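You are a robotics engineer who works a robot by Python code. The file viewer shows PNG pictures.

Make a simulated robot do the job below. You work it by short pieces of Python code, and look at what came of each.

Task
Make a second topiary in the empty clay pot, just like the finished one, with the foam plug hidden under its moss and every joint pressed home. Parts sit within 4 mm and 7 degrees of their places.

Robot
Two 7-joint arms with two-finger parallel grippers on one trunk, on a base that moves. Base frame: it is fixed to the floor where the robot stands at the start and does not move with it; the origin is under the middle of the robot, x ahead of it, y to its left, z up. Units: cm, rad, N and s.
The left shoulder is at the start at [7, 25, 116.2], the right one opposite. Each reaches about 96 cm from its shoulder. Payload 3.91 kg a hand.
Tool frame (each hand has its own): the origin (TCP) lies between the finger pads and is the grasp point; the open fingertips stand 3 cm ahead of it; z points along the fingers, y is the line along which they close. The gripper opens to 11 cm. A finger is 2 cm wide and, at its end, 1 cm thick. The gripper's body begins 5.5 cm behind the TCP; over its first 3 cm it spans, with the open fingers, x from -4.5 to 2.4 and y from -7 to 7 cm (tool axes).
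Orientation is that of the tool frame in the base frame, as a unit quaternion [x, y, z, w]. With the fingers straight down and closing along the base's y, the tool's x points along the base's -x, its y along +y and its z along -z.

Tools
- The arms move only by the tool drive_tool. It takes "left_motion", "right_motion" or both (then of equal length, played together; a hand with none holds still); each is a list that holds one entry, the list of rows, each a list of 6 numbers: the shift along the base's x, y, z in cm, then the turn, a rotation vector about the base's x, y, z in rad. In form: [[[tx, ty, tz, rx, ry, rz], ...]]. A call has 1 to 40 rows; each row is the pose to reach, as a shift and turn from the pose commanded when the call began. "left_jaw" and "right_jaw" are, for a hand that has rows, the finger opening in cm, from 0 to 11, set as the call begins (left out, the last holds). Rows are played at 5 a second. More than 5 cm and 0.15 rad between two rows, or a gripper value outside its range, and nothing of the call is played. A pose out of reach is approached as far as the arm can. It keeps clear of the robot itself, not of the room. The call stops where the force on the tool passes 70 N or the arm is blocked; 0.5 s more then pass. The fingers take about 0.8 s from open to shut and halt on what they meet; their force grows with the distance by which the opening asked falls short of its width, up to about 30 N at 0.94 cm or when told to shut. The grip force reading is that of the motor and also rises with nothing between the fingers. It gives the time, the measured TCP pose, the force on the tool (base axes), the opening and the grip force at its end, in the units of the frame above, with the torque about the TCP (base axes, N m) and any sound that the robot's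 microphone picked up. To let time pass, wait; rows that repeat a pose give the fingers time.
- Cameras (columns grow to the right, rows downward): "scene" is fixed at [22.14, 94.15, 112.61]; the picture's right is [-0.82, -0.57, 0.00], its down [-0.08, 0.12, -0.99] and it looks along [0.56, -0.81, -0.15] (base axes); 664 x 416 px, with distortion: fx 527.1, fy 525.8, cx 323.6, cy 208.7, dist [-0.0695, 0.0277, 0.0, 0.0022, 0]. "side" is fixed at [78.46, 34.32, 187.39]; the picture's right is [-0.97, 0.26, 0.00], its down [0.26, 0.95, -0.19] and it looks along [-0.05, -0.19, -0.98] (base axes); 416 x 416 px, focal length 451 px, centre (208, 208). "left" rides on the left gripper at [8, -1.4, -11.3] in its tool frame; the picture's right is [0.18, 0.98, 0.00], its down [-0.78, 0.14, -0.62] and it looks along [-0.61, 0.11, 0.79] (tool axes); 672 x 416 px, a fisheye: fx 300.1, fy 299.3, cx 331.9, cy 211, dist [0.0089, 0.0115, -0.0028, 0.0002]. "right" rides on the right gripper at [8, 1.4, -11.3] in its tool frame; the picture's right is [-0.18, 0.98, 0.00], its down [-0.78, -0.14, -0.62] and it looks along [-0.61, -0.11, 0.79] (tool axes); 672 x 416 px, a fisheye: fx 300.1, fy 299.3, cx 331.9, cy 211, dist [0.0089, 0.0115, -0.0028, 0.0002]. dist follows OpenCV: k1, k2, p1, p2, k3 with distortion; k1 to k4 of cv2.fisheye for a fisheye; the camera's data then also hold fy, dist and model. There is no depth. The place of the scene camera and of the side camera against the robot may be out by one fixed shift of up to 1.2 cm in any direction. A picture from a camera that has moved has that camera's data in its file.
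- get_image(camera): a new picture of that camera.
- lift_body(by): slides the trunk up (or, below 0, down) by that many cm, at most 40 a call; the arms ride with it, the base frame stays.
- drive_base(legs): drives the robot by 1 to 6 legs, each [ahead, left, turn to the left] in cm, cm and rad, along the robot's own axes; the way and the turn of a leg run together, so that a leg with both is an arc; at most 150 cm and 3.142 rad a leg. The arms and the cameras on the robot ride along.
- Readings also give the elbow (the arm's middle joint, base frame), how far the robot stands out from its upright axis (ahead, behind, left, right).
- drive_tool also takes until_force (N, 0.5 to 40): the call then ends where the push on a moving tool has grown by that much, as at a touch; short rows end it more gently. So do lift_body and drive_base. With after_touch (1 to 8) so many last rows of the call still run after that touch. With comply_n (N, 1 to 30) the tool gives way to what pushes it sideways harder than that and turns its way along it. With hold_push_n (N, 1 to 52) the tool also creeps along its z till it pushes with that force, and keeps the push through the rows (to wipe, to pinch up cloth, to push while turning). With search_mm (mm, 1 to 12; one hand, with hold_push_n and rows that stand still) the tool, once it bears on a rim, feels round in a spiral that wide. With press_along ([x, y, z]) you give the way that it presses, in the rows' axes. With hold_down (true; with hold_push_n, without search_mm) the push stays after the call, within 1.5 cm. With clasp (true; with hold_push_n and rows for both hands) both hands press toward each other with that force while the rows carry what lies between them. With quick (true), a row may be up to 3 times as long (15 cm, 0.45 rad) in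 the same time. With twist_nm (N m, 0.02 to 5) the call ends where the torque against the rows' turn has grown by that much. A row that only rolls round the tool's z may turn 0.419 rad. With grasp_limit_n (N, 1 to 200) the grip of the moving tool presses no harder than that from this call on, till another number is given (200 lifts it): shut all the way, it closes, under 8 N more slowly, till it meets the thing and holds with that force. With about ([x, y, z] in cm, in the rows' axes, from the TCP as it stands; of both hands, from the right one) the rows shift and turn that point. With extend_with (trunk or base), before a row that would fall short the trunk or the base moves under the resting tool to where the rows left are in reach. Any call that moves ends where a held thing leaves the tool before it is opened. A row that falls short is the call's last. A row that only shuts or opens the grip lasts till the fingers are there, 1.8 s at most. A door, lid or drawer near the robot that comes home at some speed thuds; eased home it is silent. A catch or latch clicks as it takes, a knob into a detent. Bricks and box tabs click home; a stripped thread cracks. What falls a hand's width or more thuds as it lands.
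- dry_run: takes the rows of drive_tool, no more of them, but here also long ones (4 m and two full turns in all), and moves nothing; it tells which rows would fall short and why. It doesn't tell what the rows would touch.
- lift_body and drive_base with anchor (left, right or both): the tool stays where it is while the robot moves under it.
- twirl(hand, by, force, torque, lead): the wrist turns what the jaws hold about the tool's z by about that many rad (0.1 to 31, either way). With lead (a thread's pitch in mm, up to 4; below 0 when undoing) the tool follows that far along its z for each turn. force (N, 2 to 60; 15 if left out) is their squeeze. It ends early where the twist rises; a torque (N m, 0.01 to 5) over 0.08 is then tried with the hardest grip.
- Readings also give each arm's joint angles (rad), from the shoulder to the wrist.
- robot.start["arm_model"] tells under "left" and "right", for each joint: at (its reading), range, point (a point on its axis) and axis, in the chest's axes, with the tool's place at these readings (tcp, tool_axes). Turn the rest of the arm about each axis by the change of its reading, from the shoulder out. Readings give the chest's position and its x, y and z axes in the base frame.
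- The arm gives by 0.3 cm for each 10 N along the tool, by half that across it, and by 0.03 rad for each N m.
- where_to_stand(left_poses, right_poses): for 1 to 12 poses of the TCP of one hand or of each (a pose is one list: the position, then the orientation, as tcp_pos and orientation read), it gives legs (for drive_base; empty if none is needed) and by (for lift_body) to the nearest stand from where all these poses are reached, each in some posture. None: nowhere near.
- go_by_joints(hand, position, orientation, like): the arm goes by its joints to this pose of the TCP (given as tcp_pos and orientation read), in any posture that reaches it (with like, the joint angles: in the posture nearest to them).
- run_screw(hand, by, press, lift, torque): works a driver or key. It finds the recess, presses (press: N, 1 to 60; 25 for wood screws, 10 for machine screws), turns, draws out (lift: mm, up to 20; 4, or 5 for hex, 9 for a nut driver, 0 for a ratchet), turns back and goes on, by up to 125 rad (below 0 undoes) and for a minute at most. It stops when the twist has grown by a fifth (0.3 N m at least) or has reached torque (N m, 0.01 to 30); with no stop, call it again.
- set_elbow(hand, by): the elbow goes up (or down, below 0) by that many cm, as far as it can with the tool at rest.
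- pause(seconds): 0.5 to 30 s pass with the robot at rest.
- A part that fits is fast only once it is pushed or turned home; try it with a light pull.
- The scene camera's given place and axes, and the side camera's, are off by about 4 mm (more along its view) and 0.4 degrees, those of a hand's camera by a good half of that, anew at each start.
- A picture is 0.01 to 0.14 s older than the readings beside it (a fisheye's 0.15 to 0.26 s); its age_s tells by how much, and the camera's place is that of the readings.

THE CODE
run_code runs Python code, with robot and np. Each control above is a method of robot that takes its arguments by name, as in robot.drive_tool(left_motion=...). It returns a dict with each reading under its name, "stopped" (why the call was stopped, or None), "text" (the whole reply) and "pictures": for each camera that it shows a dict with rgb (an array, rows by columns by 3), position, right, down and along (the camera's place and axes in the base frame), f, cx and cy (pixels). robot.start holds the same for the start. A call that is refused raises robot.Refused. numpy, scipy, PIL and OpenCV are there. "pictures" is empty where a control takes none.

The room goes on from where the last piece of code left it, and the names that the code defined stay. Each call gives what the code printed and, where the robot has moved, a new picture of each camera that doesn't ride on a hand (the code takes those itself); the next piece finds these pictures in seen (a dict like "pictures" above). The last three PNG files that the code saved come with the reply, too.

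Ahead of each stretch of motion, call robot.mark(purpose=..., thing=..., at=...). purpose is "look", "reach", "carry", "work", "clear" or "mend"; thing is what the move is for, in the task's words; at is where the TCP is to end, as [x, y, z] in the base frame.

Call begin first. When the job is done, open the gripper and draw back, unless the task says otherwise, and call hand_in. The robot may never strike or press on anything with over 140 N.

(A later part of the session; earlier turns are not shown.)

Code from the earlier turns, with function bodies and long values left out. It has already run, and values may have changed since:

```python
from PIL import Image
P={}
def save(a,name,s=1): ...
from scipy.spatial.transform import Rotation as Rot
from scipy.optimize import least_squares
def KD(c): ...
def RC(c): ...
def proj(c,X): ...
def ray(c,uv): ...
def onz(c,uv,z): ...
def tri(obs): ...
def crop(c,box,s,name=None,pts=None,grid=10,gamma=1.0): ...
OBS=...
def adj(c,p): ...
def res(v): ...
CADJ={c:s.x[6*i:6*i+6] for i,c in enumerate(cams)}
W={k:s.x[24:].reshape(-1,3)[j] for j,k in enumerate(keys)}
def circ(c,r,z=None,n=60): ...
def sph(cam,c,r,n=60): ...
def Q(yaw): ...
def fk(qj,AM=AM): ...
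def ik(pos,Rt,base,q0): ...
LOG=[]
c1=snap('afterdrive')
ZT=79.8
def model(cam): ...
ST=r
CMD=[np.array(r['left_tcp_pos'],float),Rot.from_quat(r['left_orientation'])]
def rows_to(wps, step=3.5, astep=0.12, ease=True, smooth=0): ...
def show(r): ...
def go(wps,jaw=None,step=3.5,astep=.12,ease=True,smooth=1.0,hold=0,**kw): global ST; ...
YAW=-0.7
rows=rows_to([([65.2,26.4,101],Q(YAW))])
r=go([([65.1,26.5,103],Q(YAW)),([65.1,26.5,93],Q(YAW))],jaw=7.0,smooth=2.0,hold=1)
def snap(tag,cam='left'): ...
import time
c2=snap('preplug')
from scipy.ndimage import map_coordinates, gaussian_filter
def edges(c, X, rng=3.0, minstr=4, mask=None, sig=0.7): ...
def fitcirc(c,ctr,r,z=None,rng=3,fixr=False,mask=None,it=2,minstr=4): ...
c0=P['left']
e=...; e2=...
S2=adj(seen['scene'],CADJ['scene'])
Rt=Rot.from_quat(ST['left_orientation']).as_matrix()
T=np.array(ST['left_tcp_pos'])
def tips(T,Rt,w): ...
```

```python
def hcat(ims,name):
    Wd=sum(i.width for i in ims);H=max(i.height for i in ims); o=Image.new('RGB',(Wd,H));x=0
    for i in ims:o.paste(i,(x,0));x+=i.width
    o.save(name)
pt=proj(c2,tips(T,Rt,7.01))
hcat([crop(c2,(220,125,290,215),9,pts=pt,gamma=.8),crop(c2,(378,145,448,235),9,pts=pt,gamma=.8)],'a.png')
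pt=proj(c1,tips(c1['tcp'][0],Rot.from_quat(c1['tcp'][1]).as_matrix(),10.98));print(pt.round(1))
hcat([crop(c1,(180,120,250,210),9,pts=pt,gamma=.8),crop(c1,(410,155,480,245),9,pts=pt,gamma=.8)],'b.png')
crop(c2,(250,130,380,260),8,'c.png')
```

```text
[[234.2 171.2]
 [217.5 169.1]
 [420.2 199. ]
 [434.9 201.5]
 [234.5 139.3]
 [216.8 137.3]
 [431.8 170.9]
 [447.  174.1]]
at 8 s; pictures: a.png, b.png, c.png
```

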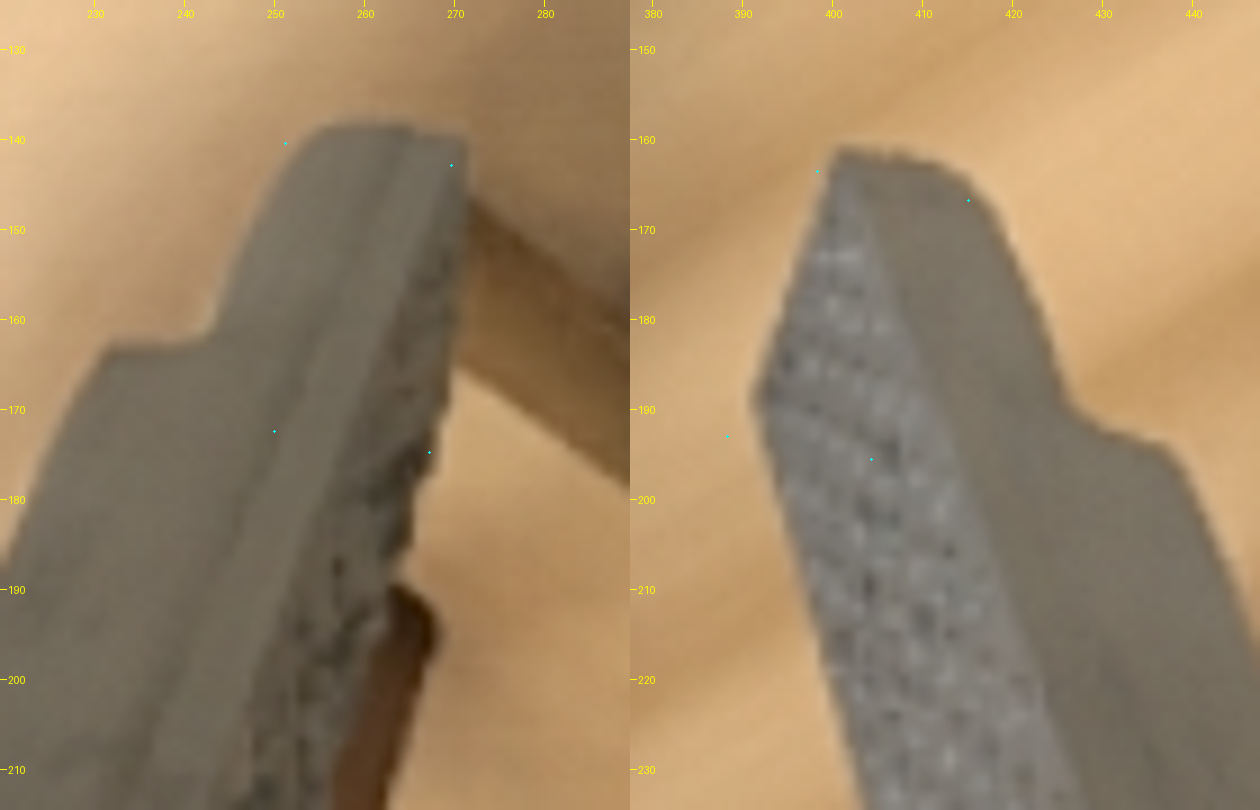

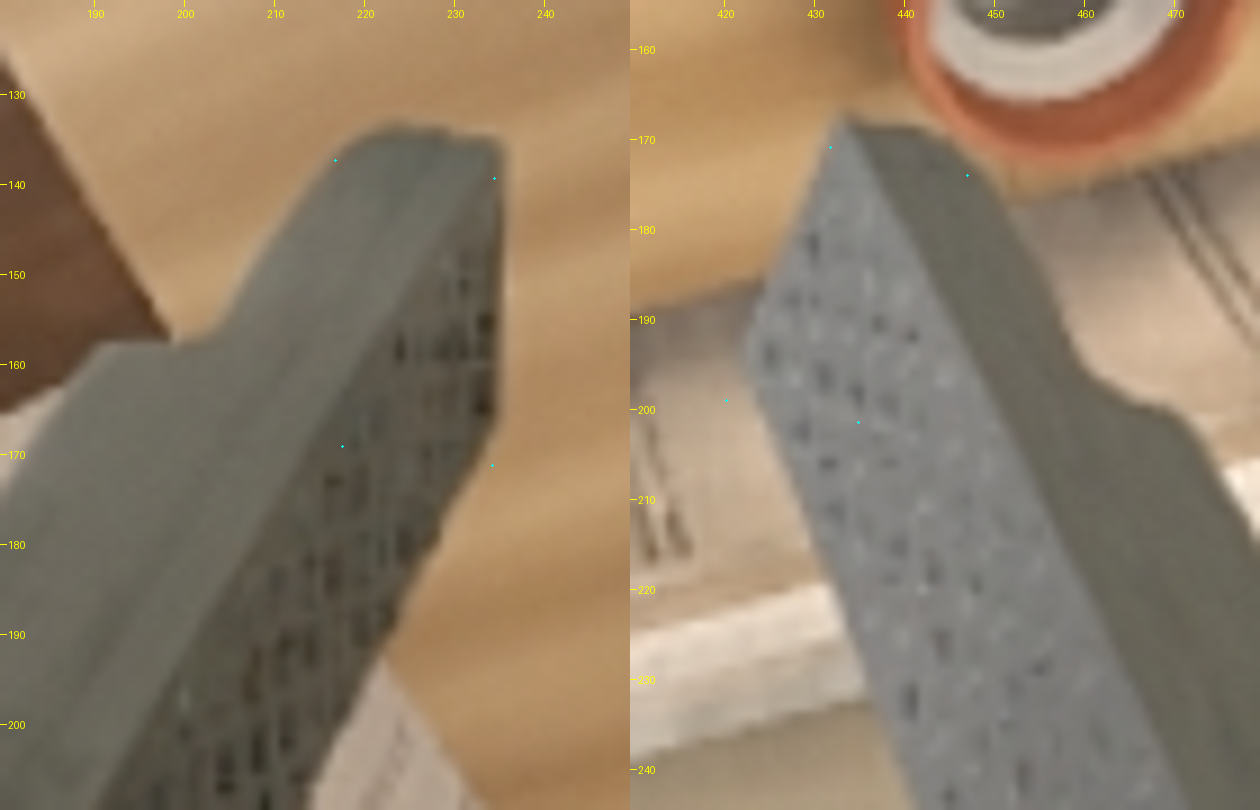

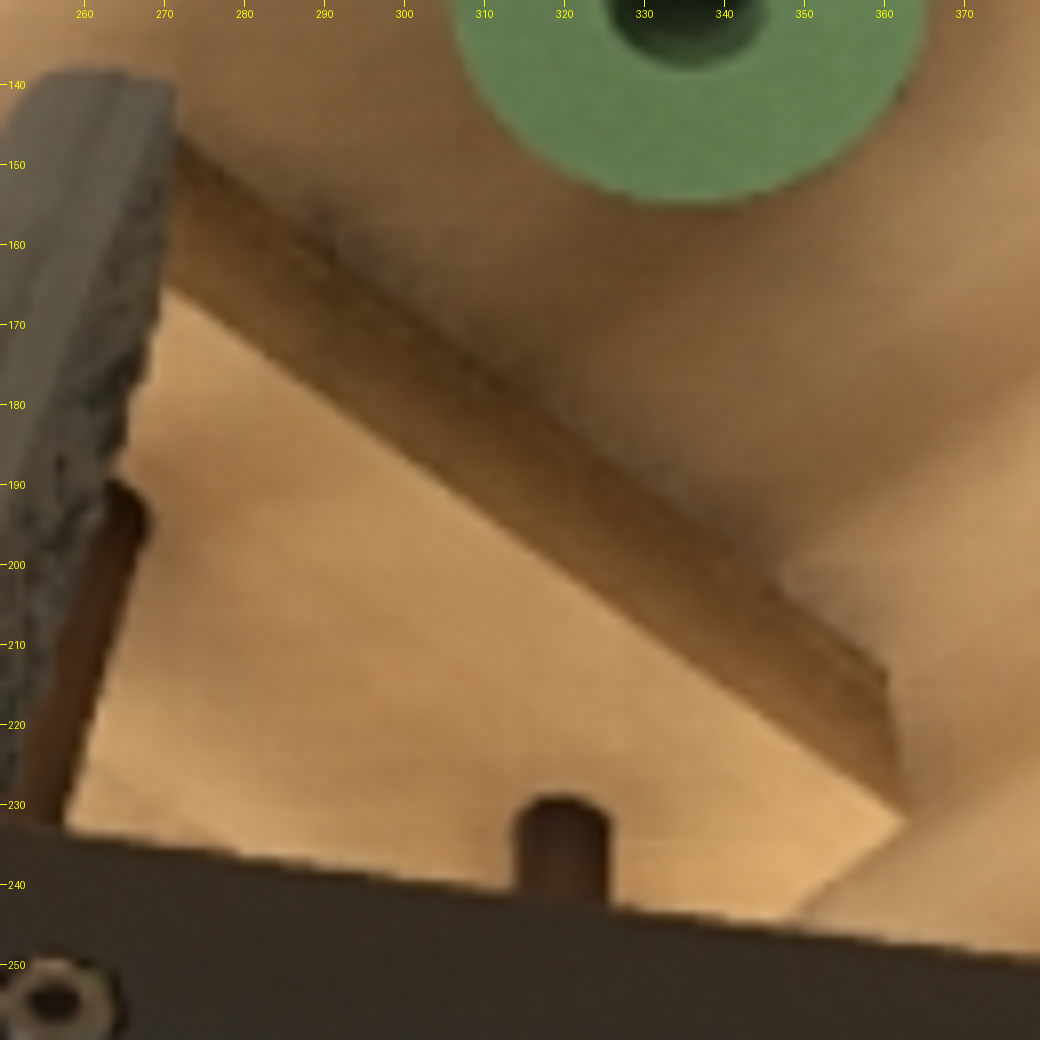

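```python
c0['tcp']=(np.array(robot.start['left_tcp_pos']),robot.start['left_orientation'])
V={'scene':(P['scene'],'scene'),'side':(P['side'],'side'),'right':(P['right'],'right'),'left':(c0,'left'),'c1':(c1,'left'),'c2':(c2,'left')}
def adjc(c,p):
    c=dict(c); M=RC(c); M2=Rot.from_rotvec(p[3:]).as_matrix()@M
    c['position']=c['position']+M.T@p[:3]; c['right'],c['down'],c['along']=M2
    return c
for k,uv in {'pink':(253.2,19.6),'mosshole':(187.8,80.2),'c1':(136.4,47.0),'longtop':(347.1,99.8),'longbase':(343.8,78.0),'shorttop':(364.5,130.0),'shortbase':(360.4,113.6),'ball0':(285.4,219.6),'pot0':(295.0,175.4),'b1':(319.2,70.7),'b2':(352.8,55.6),'b3':(382.6,121.5)}.items(): OBS[k]['c1']=uv
OBS['b3']['c2']=(362.8,232.0); OBS['shortbase']['c2']=(319.7,233.2)
OBS['b4']={'c1':(351.5,134.5),'side':(190.6,224.9)}
OBS['plugtop'].pop('left')
# circle edges: (view, point name, ring name, edge px)
RINGS={'plug':('plugtop',2.19,0.,0),'rim_in':('pot',3.27,0.,0),'fun_out':('pot',3.1,-1.5,1),'fun_in':('pot',2.25,-2.4,1)}
EDG=[]
for vn in ('left','c1','c2'):
    ctr,r_,e,sd=fitcirc(V[vn][0],W['plugtop'],2.2,rng=4); EDG.append((vn,'plug',e[::3]))
ctr,r_,e,sd=fitcirc(c2,W['pot']+[-.05,.05,0],3.3,rng=2,mask=lambda p:p[1]<259 or p[0]>513);print(ctr,r_,sd);EDG.append(('c2','rim_in',e[::3]))
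ctr,r_,e,sd=fitcirc(c1,W['pot']+[-.25,.1,0],3.3,rng=1.5);print(ctr,r_,sd);EDG.append(('c1','rim_in',e[::3]))
EDG.append(('c2','fun_out',np.array([(486,254),(495,257),(505,255.8),(515,251.6),(524,245.3),(531,237),(535,228)],float)))
EDG.append(('c2','fun_in',np.array([(491,244.6),(498,246.2),(506,244.6),(514,240),(521,232.5),(524.3,225)],float)))
EDG.append(('c1','fun_out',np.array([(444,161.3),(449,164.7),(456,165.7),(463,163.4),(469,158),(472.3,150),(471.8,144)],float)))
EDG.append(('c1','fun_in',np.array([(446,155.6),(450,158.5),(455,159.2),(461,156.9),(465,151.5),(466,146),(464,141.5)],float)))
TOOL=[('c2',(1,-1,7.01),(271.4,139.9)),('c2',(1,1,7.01),(400.5,160.5)),('c2',(-1,1,7.01),(390.9,188.3)),
      ('c1',(1,-1,10.98),(235.5,135.0)),('c1',(-1,-1,10.98),(234.7,166.2)),('c1',(1,1,10.98),(433.0,167.0)),('c1',(-1,1,10.98),(422.0,194.0))]
def bundle(verbose=True):
    global W,G,VC,RP,FP
    keys=list(OBS); groups=['scene','side','left','right']; hv=[v for v in V if V[v][1]=='left']; rn=list(RINGS)
    def unpack(x):
        i=24; g={n:x[6*j:6*j+6] for j,n in enumerate(groups)}
        pv={n:x[i+6*j:i+6*j+6] for j,n in enumerate(hv)}; i+=6*len(hv)
        X={k:x[i+3*j:i+3*j+3] for j,k in enumerate(keys)}; i+=3*len(keys)
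        rp={k:x[i+2*j:i+2*j+2] for j,k in enumerate(rn)}; i+=2*len(rn)
        return g,pv,X,rp,x[i:]
    def res(x,det=False):
        g,pv,X,rp,fp=unpack(x); r=[];D={}
        cs={v:adjc(V[v][0],g[V[v][1]]+pv.get(v,0)) for v in V}
        for v in V:
            ks=[k for k in keys if v in OBS[k]]
            if ks:
                e=proj(cs[v],[X[k] for k in ks])-np.array([OBS[k][v] for k in ks]); r+=list(e.ravel()/.5); D[v]=round(float(np.sqrt((e**2).mean())),2)
        for v,k,e in EDG:
            c=X[RINGS[k][0]]; Y=np.atleast_2d(onz(cs[v],e,c[2]+rp[k][1])); d=np.hypot(Y[:,0]-c[0],Y[:,1]-c[1])-rp[k][0]
            d=d*cs[v]['f']/np.linalg.norm(c-cs[v]['position']); r+=list(d/.7); D[v,k]=round(float(np.sqrt((d**2).mean())),2)
        for v,(sx,sy,w),uv in TOOL:
            c=V[v][0]; Tt,q=c['tcp']; e=proj(adjc(c,g['left']),Tt+Rot.from_quat(q).apply([sx*fp[0],sy*(w/2+fp[1]),fp[2]]))[0]-uv; r+=list(e/.8); D[v,sx,sy]=e.round(1)
        for n in groups: r+=list(g[n][:3]/(0.6 if n in('scene','side') else .2))+list(g[n][3:]/(0.006 if n in('scene','side') else .004))
        for n in hv: r+=list(pv[n][:3]/.05)+list(pv[n][3:]/.0015)
        for k in rn: r+=[(rp[k][0]-RINGS[k][1])/.5,(rp[k][1]-RINGS[k][2])/(1 if RINGS[k][3] else 1e-3)]
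        r+=list((fp-[1,0,3])/[.1,.05,.06])
        return D if det else np.array(r)
    x0=np.r_[np.zeros(24+6*len(hv)),np.array([W[k] if k in W else tri([(V[v][0],uv) for v,uv in OBS[k].items()])[0] for k in keys]).ravel(),np.array([RINGS[k][1:3] for k in rn]).ravel(),1,0,3]
    s=least_squares(res,x0,loss='soft_l1',f_scale=2,x_scale='jac')
    G,pv,W,RP,FP=unpack(s.x); VC={v:adjc(V[v][0],G[V[v][1]]+pv.get(v,0)) for v in V}
    if verbose:
        print('cost',s.cost); print({k:v.round(4) for k,v in G.items()}); print({k:v.round(4) for k,v in pv.items()}); print(RP,FP); print(res(s.x,True))
    for k in W: print(k,W[k].round(2),end='; ')
bundle()
```

```text
[82.68508994 36.81789255 86.74722899] 3.375955533238466 0.03286728648732086
[82.04513609 36.78962456 86.74722899] 3.318836754521337 0.07458886004932445
cost 35.23548263418082
{'scene': array([-0.0532, -0.109 ,  1.0168,  0.0061,  0.0024, -0.0018]), 'side': array([ 0.1165,  0.2315,  0.328 ,  0.0022,  0.0018, -0.0019]), 'left': array([-0.0661,  0.1801, -0.0402,  0.0046,  0.0013,  0.0012]), 'right': array([ 0.0557, -0.0706,  0.2675,  0.003 ,  0.0026, -0.0035])}
{'left': array([ 0.013 , -0.0025, -0.0021, -0.0001, -0.0002, -0.0008]), 'c1': array([ 0.0057,  0.0587,  0.0006,  0.0021,  0.0001, -0.0002]), 'c2': array([-0.0336, -0.0366, -0.0086, -0.0011,  0.0005,  0.0015])}
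{'plug': array([2.18815421e+00, 1.39217829e-06]), 'rim_in': array([3.34233673e+00, 1.45644388e-05]), 'fun_out': array([ 3.1488274 , -1.73643242]), 'fun_in': array([ 2.18161913, -2.43739103])} [0.9535976  0.0331988  2.98871877]
{'scene': 0.25, 'side': 0.16, 'right': 0.35, 'left': 0.16, 'c1': 0.25, 'c2': 0.12, ('left', 'plug'): 0.16, ('c1', 'plug'): 0.26, ('c2', 'plug'): 0.2, ('c2', 'rim_in'): 0.39, ('c1', 'rim_in'): 0.36, ('c2', 'fun_out'): 0.21, ('c2', 'fun_in'): 0.23, ('c1', 'fun_out'): 0.14, ('c1', 'fun_in'): 0.25, ('c2', 1, -1): array([-0.5, -0.8]), ('c2', 1, 1): array([-0.4, -0.4]), ('c2', -1, 1): array([-0.4, -0.1]), ('c1', 1, -1): array([0.3, 0.5]), ('c1', -1, -1): array([ 0.7, -0.2]), ('c1', 1, 1): array([0.3, 0.6]), ('c1', -1, 1): array([0.2, 0.4])}
plugtop [65.42 26.33 84.03]; pink [55.5   4.6  82.44]; yellow [53.63 32.93 82.61]; mosshole [ 62.9  -10.05  81.61]; c1 [ 53.34 -20.01  79.65]; c2 [41.23 37.62 79.9 ]; longtop [67.89 17.33 95.42]; longbase [67.92 17.37 83.  ]; shorttop [74.49 19.43 90.56]; shortbase [74.54 19.47 82.95]; pot [82.51 36.59 87.04]; ball0 [83.04  6.4  99.31]; pot0 [83.08  6.54 86.81]; b1 [66.   13.64 82.91]; b2 [64.16 19.3  82.99]; b3 [76.49 23.21 82.93]; b4 [78.24 17.49 83.09];
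at 8 s; pictures: none, as the robot has not moved
```

```python
def sync():
    CMD[0]=np.array(ST['left_tcp_pos'],float); CMD[1]=Rot.from_quat(ST['left_orientation'])
sync()
robot.mark(purpose="reach",thing="foam plug",at=[65.42,26.35,86.0])
r=go([([65.42,26.35,86.0],Q(YAW))],step=2.5)
r=go([(CMD[0],CMD[1])],jaw=0,grasp_limit_n=18)
time.sleep(.4)
c3=snap('plug held'); s3=snap('plug held','scene')
C3=adjc(c3,G['left'])
crop(C3,(230,110,450,280),5,'a.png',pts=proj(C3,np.vstack([circ(W['plugtop'],2.19),circ(W['plugtop'],.72,n=20)])))
crop(s3,(300,260,400,345),8,'b.png',gamma=.7)
```

```text
t 9.0 tcp [65.38, 26.45, 85.92] z-axis [-1.9e-03  7.0e-04 -1.0e+00] yaw -0.707 F [-0.1, -0.1, -0.5] T [0.0, 0.02, 0.02] w 7.01 gf 0.1 elbow [42.5, 51.83, 120.02] stop None
    left joints allow a turn about the tool's z of: [3.142, -2.793]
t 10.7 tcp [65.32, 26.37, 85.86] z-axis [-0.0038  0.0014 -1.    ] yaw -0.707 F [-0.1, 0.6, 0.5] T [0.03, -0.01, 0.0] w 4.27 gf 16.7 elbow [42.5, 51.83, 120.02] stop None
    left_mean force: [0.07, -0.29, 0.08]
    right_mean force: [-0.11, 0.06, -0.15]
    left joints allow a turn about the tool's z of: [3.142, -2.793]
at 11 s; pictures: scene, side, a.png, b.png
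```

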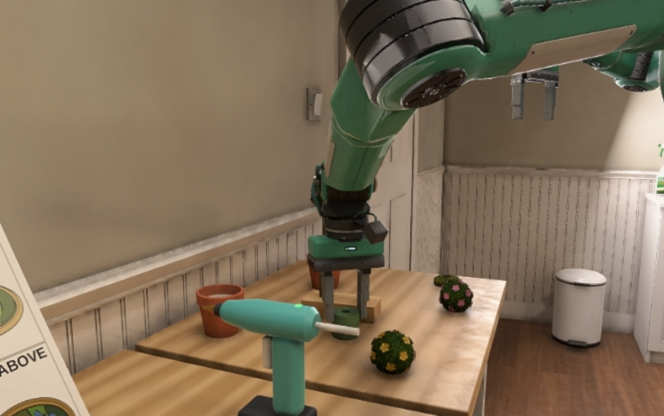

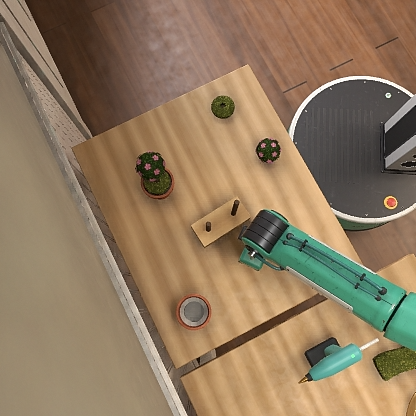

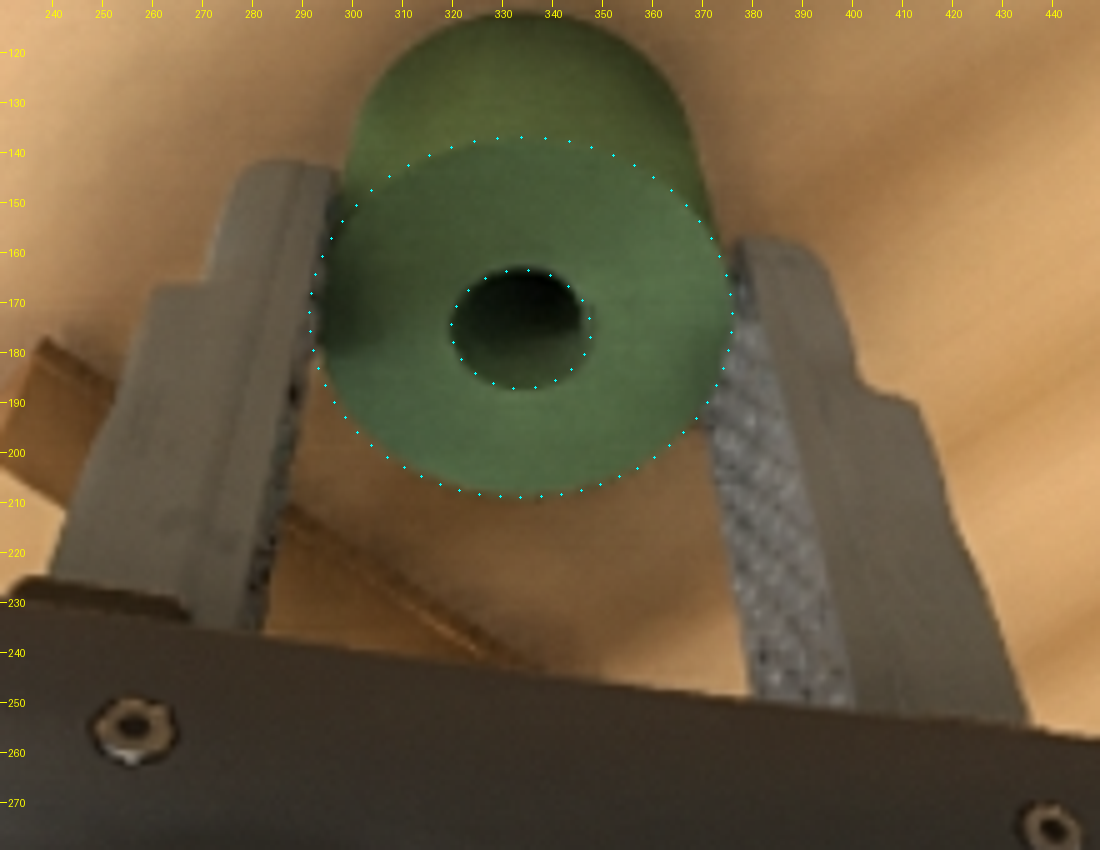

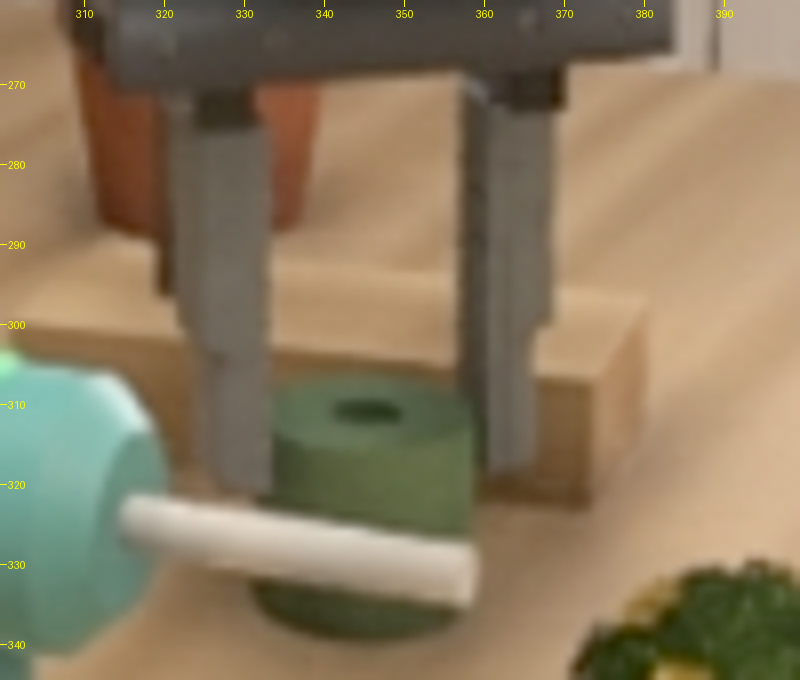

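```python
crop(P['side'],(90,250,230,416),6,'a.png')
crop(P['scene'],(20,190,350,360),4,'b.png',grid=20)
crop(c1,(300,120,640,260),4,'c.png',grid=20)
nrm=np.array([.978,.207,0])
print('table back',onz(VC['side'],[(70.7,147),(176,368.5)],80)@nrm,'pot',W['pot']@nrm)
for z in (84,86,88,90,92,94):
    print(z,onz(VC['side'],[(133,300),(183,410)],z)@nrm,onz(VC['scene'],[(100,277),(250,232)],z)@nrm,onz(VC['c1'],[(520,198),(400,238)],z)@nrm)
```

```text
table back [97.72987862 97.71437512] pot 88.26486162525767
84 [99.2777858 99.6156226] [120.29505312 116.38518063] [105.68536635 107.23477705]
86 [98.97748008 99.30875843] [114.78513823 111.14897087] [103.7532921  105.23899067]
88 [98.67717436 99.00189425] [109.27522334 105.91276112] [101.82121786 103.24320428]
90 [98.37686865 98.69503008] [103.76530845 100.67655136] [ 99.88914361 101.24741789]
92 [98.07656293 98.3881659 ] [98.25539356 95.4403416 ] [97.95706937 99.25163151]
94 [97.77625722 98.08130173] [92.74547867 90.20413184] [96.02499512 97.25584512]
at 11 s; pictures: a.png, b.png, c.png
```

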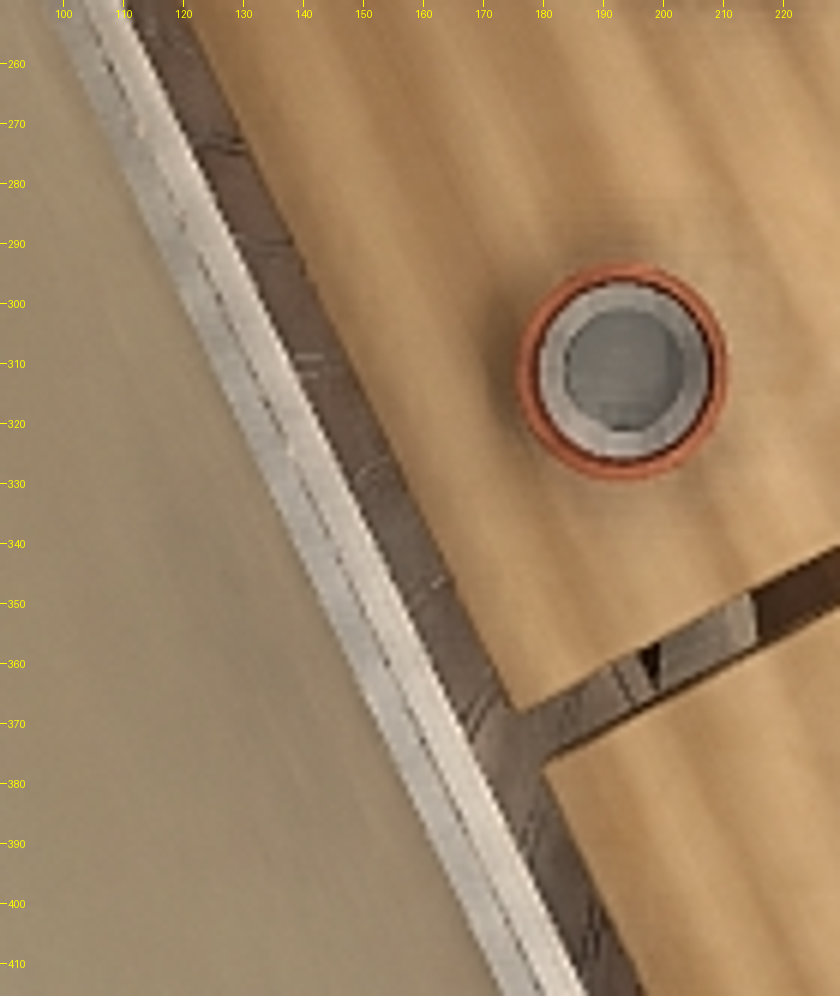

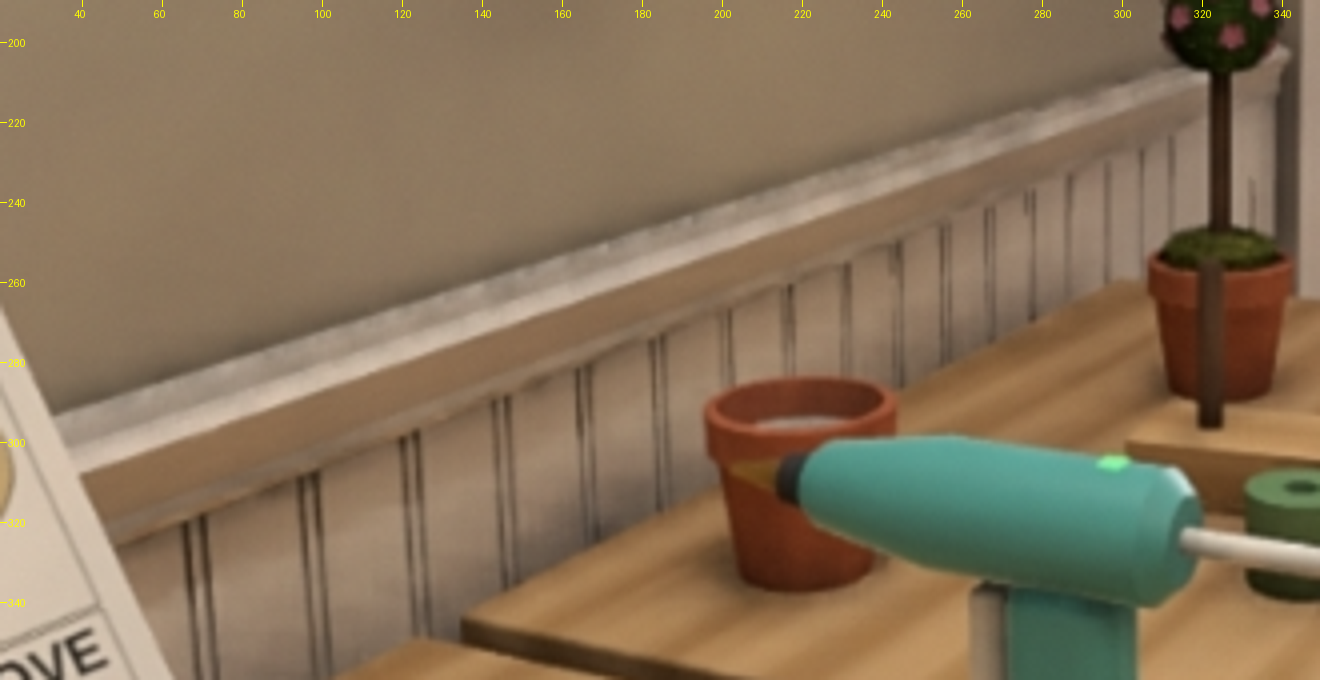

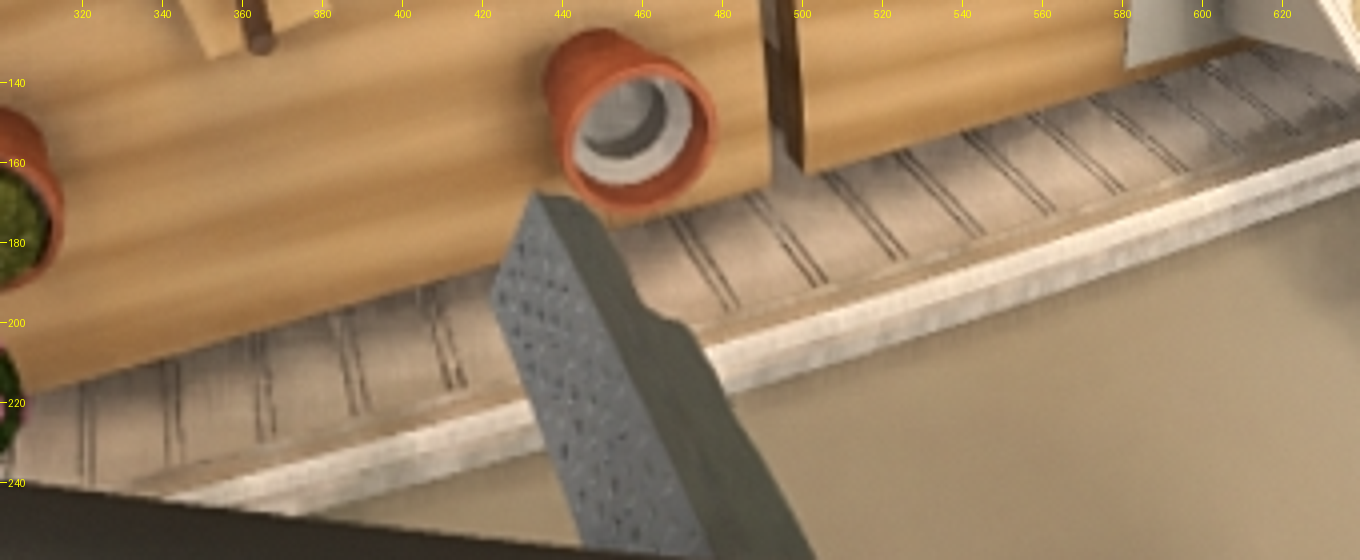

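```python
V['c3']=(c3,'left')
sync()
robot.mark(purpose="carry",thing="foam plug",at=[82.45,36.6,90.3])
r=go([([65.6,26.8,92],Q(YAW)),([70,30,96],Q(-.55)),([82.45,36.6,97],Q(0))],step=3.2,smooth=1.2,hold=1)
time.sleep(.4)
c4=snap('plug over pot'); s4=snap('plug over pot','scene')
C4=adjc(c4,G['left'])
def potmodel(): 
    p=W['pot']; return np.vstack([circ(p,3.75),circ(p,3.34),circ(p,3.15,p[2]-1.74),circ(p,2.2,p[2]-2.44)])
crop(C4,(230,40,450,250),5,'a.png',pts=proj(C4,potmodel()))
S4=adjc(s4,G['scene'])
crop(S4,(170,220,280,345),8,'b.png',gamma=.7,pts=proj(S4,circ(W['pot'],3.75)))
```

```text
t 13.7 tcp [82.5, 36.7, 97.11] z-axis [ 0.002  0.    -1.   ] yaw 0.004 F [1.3, -0.6, 0.1] T [0.03, 0.02, -0.02] w 4.27 gf 16.5 elbow [47.25, 48.71, 120.8] stop None
    left joints allow a turn about the tool's z of: [3.316, -2.618]
at 14 s; pictures: scene, side, a.png, b.png
```

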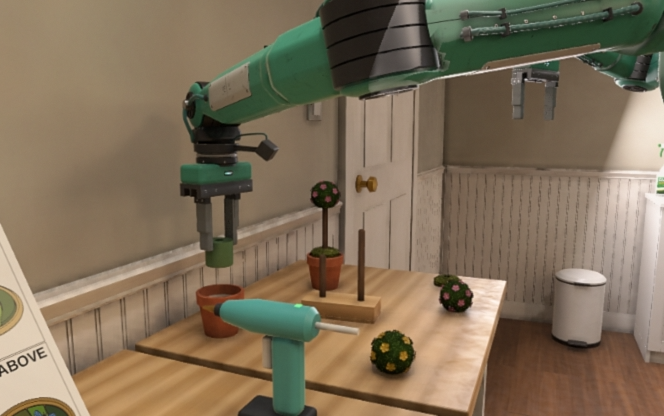

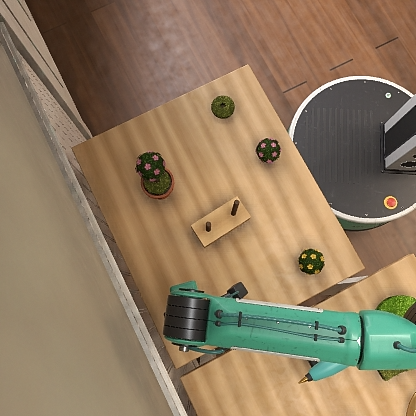

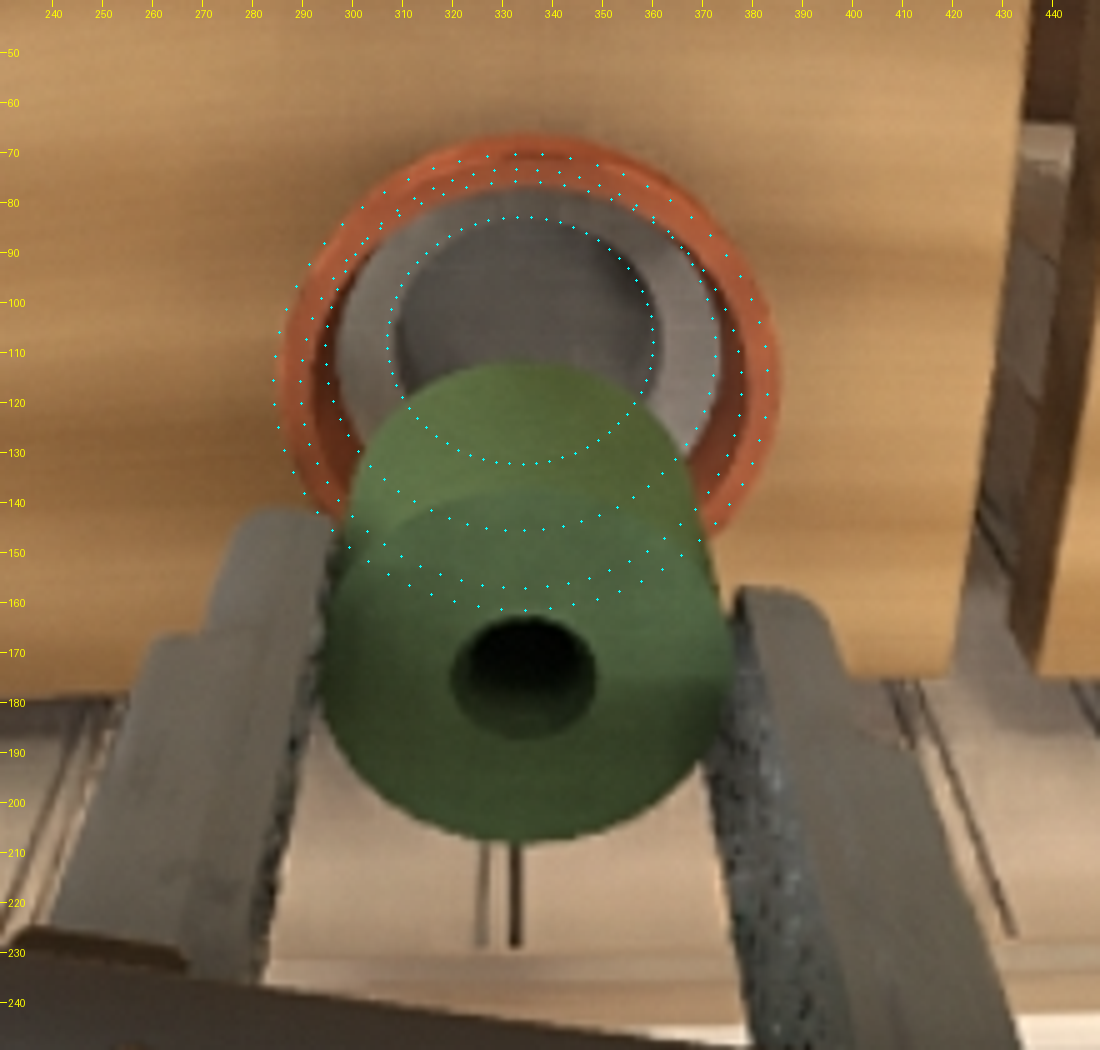

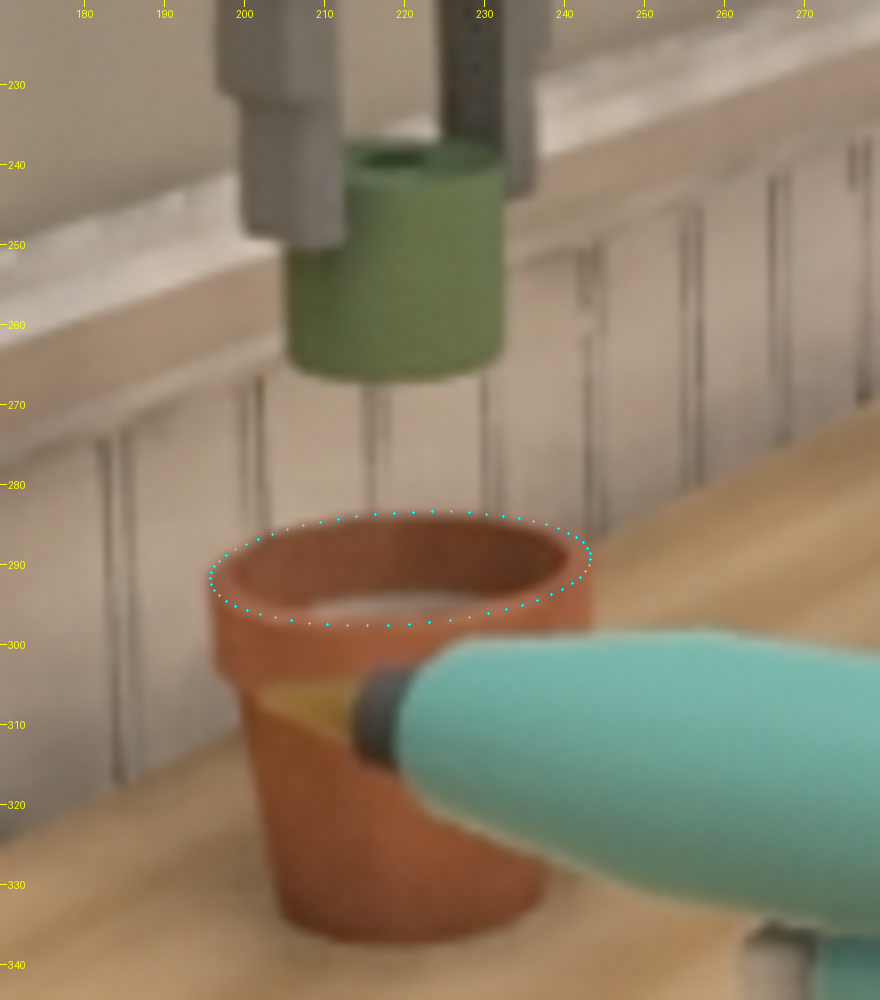

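```python
p=W['pot']
V['c4']=(c4,'left')
ctr,r_,e1,sd=fitcirc(C4,[p[0],p[1]+.13,p[2]-2.44],2.2,rng=2,mask=lambda u:u[1]<111 or (u[0]>355 and u[1]<118));print(ctr,r_,sd,len(e1)); SOCK=ctr
ctr,r_,e2,sd=fitcirc(C4,[p[0],p[1]+.13,p[2]-1.74],3.1,rng=2,mask=lambda u:95<u[1]<125);print(ctr,r_,sd,len(e2))
ctr,r_,e3,sd=fitcirc(C4,[p[0],p[1]+.13,p[2]],3.3,rng=2,mask=lambda u:u[1]<82 or 100<u[1]<135);print(ctr,r_,sd,len(e3))
EDG+=[('c4','fun_in',e1[::2]),('c4','fun_out',e2[::2]),('c4','rim_in',e3[::2])]
T=c4['tcp'][0]
ctr,r_,e4,sd=fitcirc(C4,T+[0,0,-1.84],2.19,rng=3,mask=lambda u:u[1]>185 or u[1]<150,minstr=2);print('plug in hand',ctr-T,r_,sd,len(e4))
ctr,r_,e5,sd=fitcirc(C4,T+[0,0,-1.84],.74,rng=3,minstr=2);print('hole in hand',ctr-T,r_,sd,len(e5))
bundle()
```

```text
[82.53856009 36.73032514 84.59743613] 2.229921263865048 0.01177471607426547 52
[82.56818451 36.73890918 85.29743613] 3.1023172546176863 0.020573260501271107 25
[82.5273289  36.73763802 87.03743613] 3.3127981482659403 0.008675543687467663 39
plug in hand [ 0.03130642 -0.09286047 -1.84      ] 2.173073645731711 0.019425727648135986 60
hole in hand [ 0.039232   -0.09136748 -1.84      ] 0.750044007226912 0.011508342124153845 90
cost 39.973226497738366
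{'scene': array([-0.0201, -0.1157,  0.8371,  0.0065,  0.0033, -0.001 ]), 'side': array([ 0.1032,  0.2743,  0.198 ,  0.0022,  0.0018, -0.0009]), 'left': array([-0.076 ,  0.2005, -0.0755,  0.0035,  0.0005,  0.002 ]), 'right': array([ 0.0346, -0.0683,  0.2561,  0.003 ,  0.0024, -0.0027])}
{'left': array([ 0.0258, -0.0038, -0.0016, -0.0001, -0.0006, -0.001 ]), 'c1': array([ 0.0107,  0.0695,  0.0021,  0.0028, -0.0002, -0.0002]), 'c2': array([-0.0121, -0.0533,  0.0014, -0.0017,  0.0003,  0.002 ]), 'c3': array([ 0.,  0., -0., -0., -0., -0.]), 'c4': array([-0.034 , -0.0046, -0.0202, -0.0002,  0.0006,  0.0002])}
{'plug': array([2.19199721e+00, 3.02423639e-06]), 'rim_in': array([3.33773324e+00, 1.35568308e-05]), 'fun_out': array([ 3.11897492, -1.70888469]), 'fun_in': array([ 2.2343772 , -2.48742567])} [0.95518343 0.04435615 2.99391231]
{'scene': 0.25, 'side': 0.15, 'right': 0.35, 'left': 0.17, 'c1': 0.24, 'c2': 0.12, ('left', 'plug'): 0.17, ('c1', 'plug'): 0.26, ('c2', 'plug'): 0.2, ('c2', 'rim_in'): 0.41, ('c1', 'rim_in'): 0.36, ('c2', 'fun_out'): 0.17, ('c2', 'fun_in'): 0.21, ('c1', 'fun_out'): 0.22, ('c1', 'fun_in'): 0.37, ('c4', 'fun_in'): 0.18, ('c4', 'fun_out'): 0.32, ('c4', 'rim_in'): 0.16, ('c2', 1, -1): array([-0.5, -0.9]), ('c2', 1, 1): array([-0.3, -0.3]), ('c2', -1, 1): array([-0.4, -0. ]), ('c1', 1, -1): array([0.4, 0.5]), ('c1', -1, -1): array([ 0.7, -0.3]), ('c1', 1, 1): array([0.2, 0.7]), ('c1', -1, 1): array([0.1, 0.5])}
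plugtop [65.4  26.37 83.99]; pink [55.5  4.6 82.4]; yellow [53.6  32.96 82.57]; mosshole [ 62.93 -10.07  81.56]; c1 [ 53.36 -20.06  79.6 ]; c2 [41.17 37.65 79.84]; longtop [67.9  17.36 95.39]; longbase [67.93 17.4  82.95]; shorttop [74.51 19.47 90.52]; shortbase [74.56 19.51 82.9 ]; pot [82.53 36.68 86.97]; ball0 [83.09  6.43 99.28]; pot0 [83.13  6.56 86.75]; b1 [66.   13.66 82.86]; b2 [64.16 19.32 82.94]; b3 [76.51 23.26 82.87]; b4 [78.27 17.53 83.03];
at 14 s; pictures: none, as the robot has not moved
```

```python
sync()
robot.mark(purpose="carry",thing="foam plug",at=[82.5,36.82,90.2])
r=go([([82.5,36.82,92],Q(0)),([82.5,36.82,90.2],Q(0))],step=1.5,until_force=6)
time.sleep(.4)
c5=snap('plug in mouth'); s5=snap('plug in mouth','scene')
C5=adjc(c5,G['left'])
crop(C5,(230,60,450,250),5,'a.png',pts=proj(C5,potmodel()))
S5=adjc(s5,G['scene'])
crop(S5,(170,250,280,345),8,'b.png',gamma=.7,pts=proj(S5,circ(W['pot'],3.75)))
```

```text
t 16.8 tcp [82.52, 36.75, 90.11] z-axis [ 0.002  0.    -1.   ] yaw 0.004 F [0.2, 0.8, -0.3] T [0.01, 0.01, 0.01] w 4.27 gf 17.7 elbow [47.55, 47.54, 118.56] stop None
    left joints allow a turn about the tool's z of: [3.316, -2.618]
at 17 s; pictures: scene, side, a.png, b.png
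```

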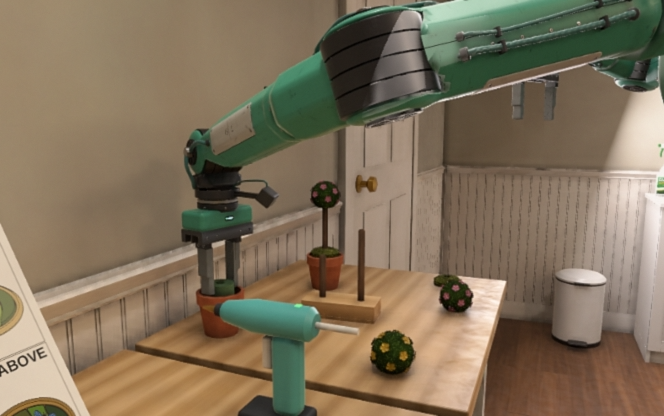

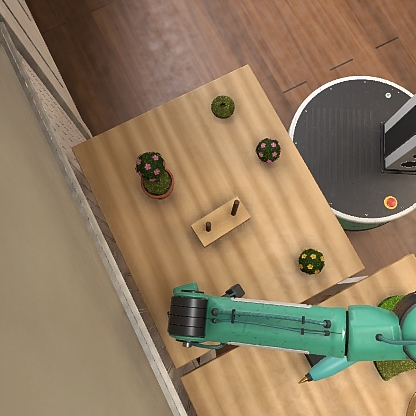

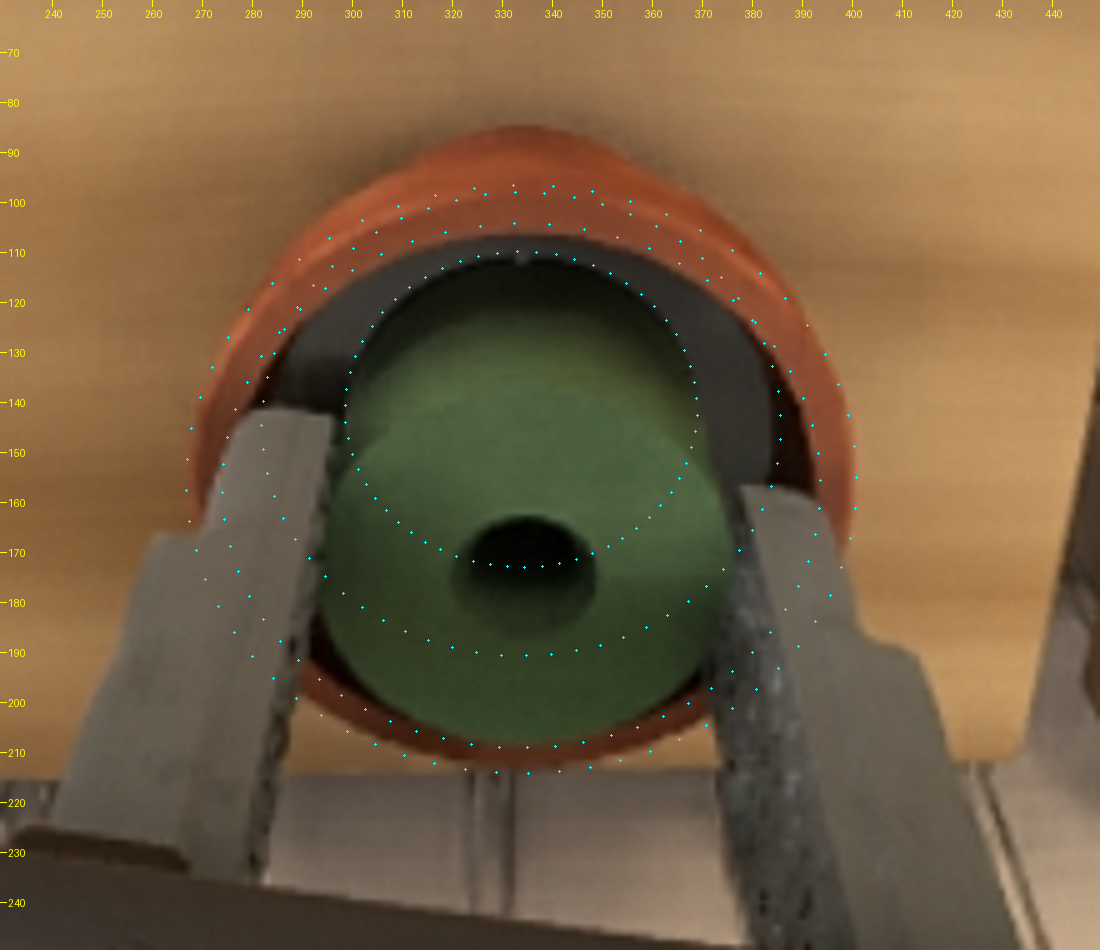

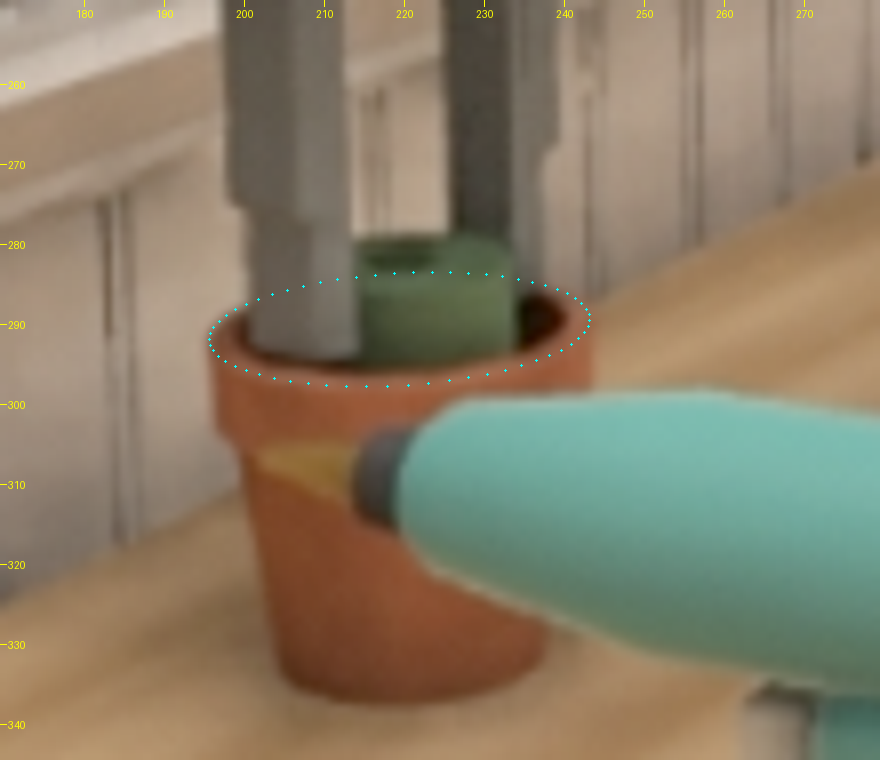

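```python
def raw(rows,jaw=None,**kw):
    global ST
    rows=[[float(v) for v in (list(x)+[0,0,0])[:6]] for x in rows]
    a=dict(left_motion=[rows],**kw)
    if jaw is not None: a['left_jaw']=jaw
    ST=robot.drive_tool(**a); sync(); show(ST); return ST
robot.mark(purpose="clear",thing="foam plug",at=[82.52,36.75,91.8])
r=raw([[0,0,0]]*4+[[0,0,.7],[0,0,1.7]],jaw=5.0)
time.sleep(.4)
c6=snap('plug released'); s6=snap('plug released','scene')
C6=adjc(c6,G['left'])
crop(C6,(230,60,450,250),5,'a.png',pts=proj(C6,potmodel()))
S6=adjc(s6,G['scene'])
crop(S6,(170,250,280,345),8,'b.png',gamma=.7,pts=proj(S6,circ(W['pot'],3.75)))
```

```text
t 18.7 tcp [82.44, 36.75, 91.88] z-axis [ 0.  0. -1.] yaw 0.004 F [0.9, -0.5, 0.6] T [-0.01, 0.0, -0.04] w 4.94 gf 0.0 elbow [47.44, 47.92, 118.82] stop None
    left joints allow a turn about the tool's z of: [3.316, -2.618]
at 19 s; pictures: scene, side, a.png, b.png
```

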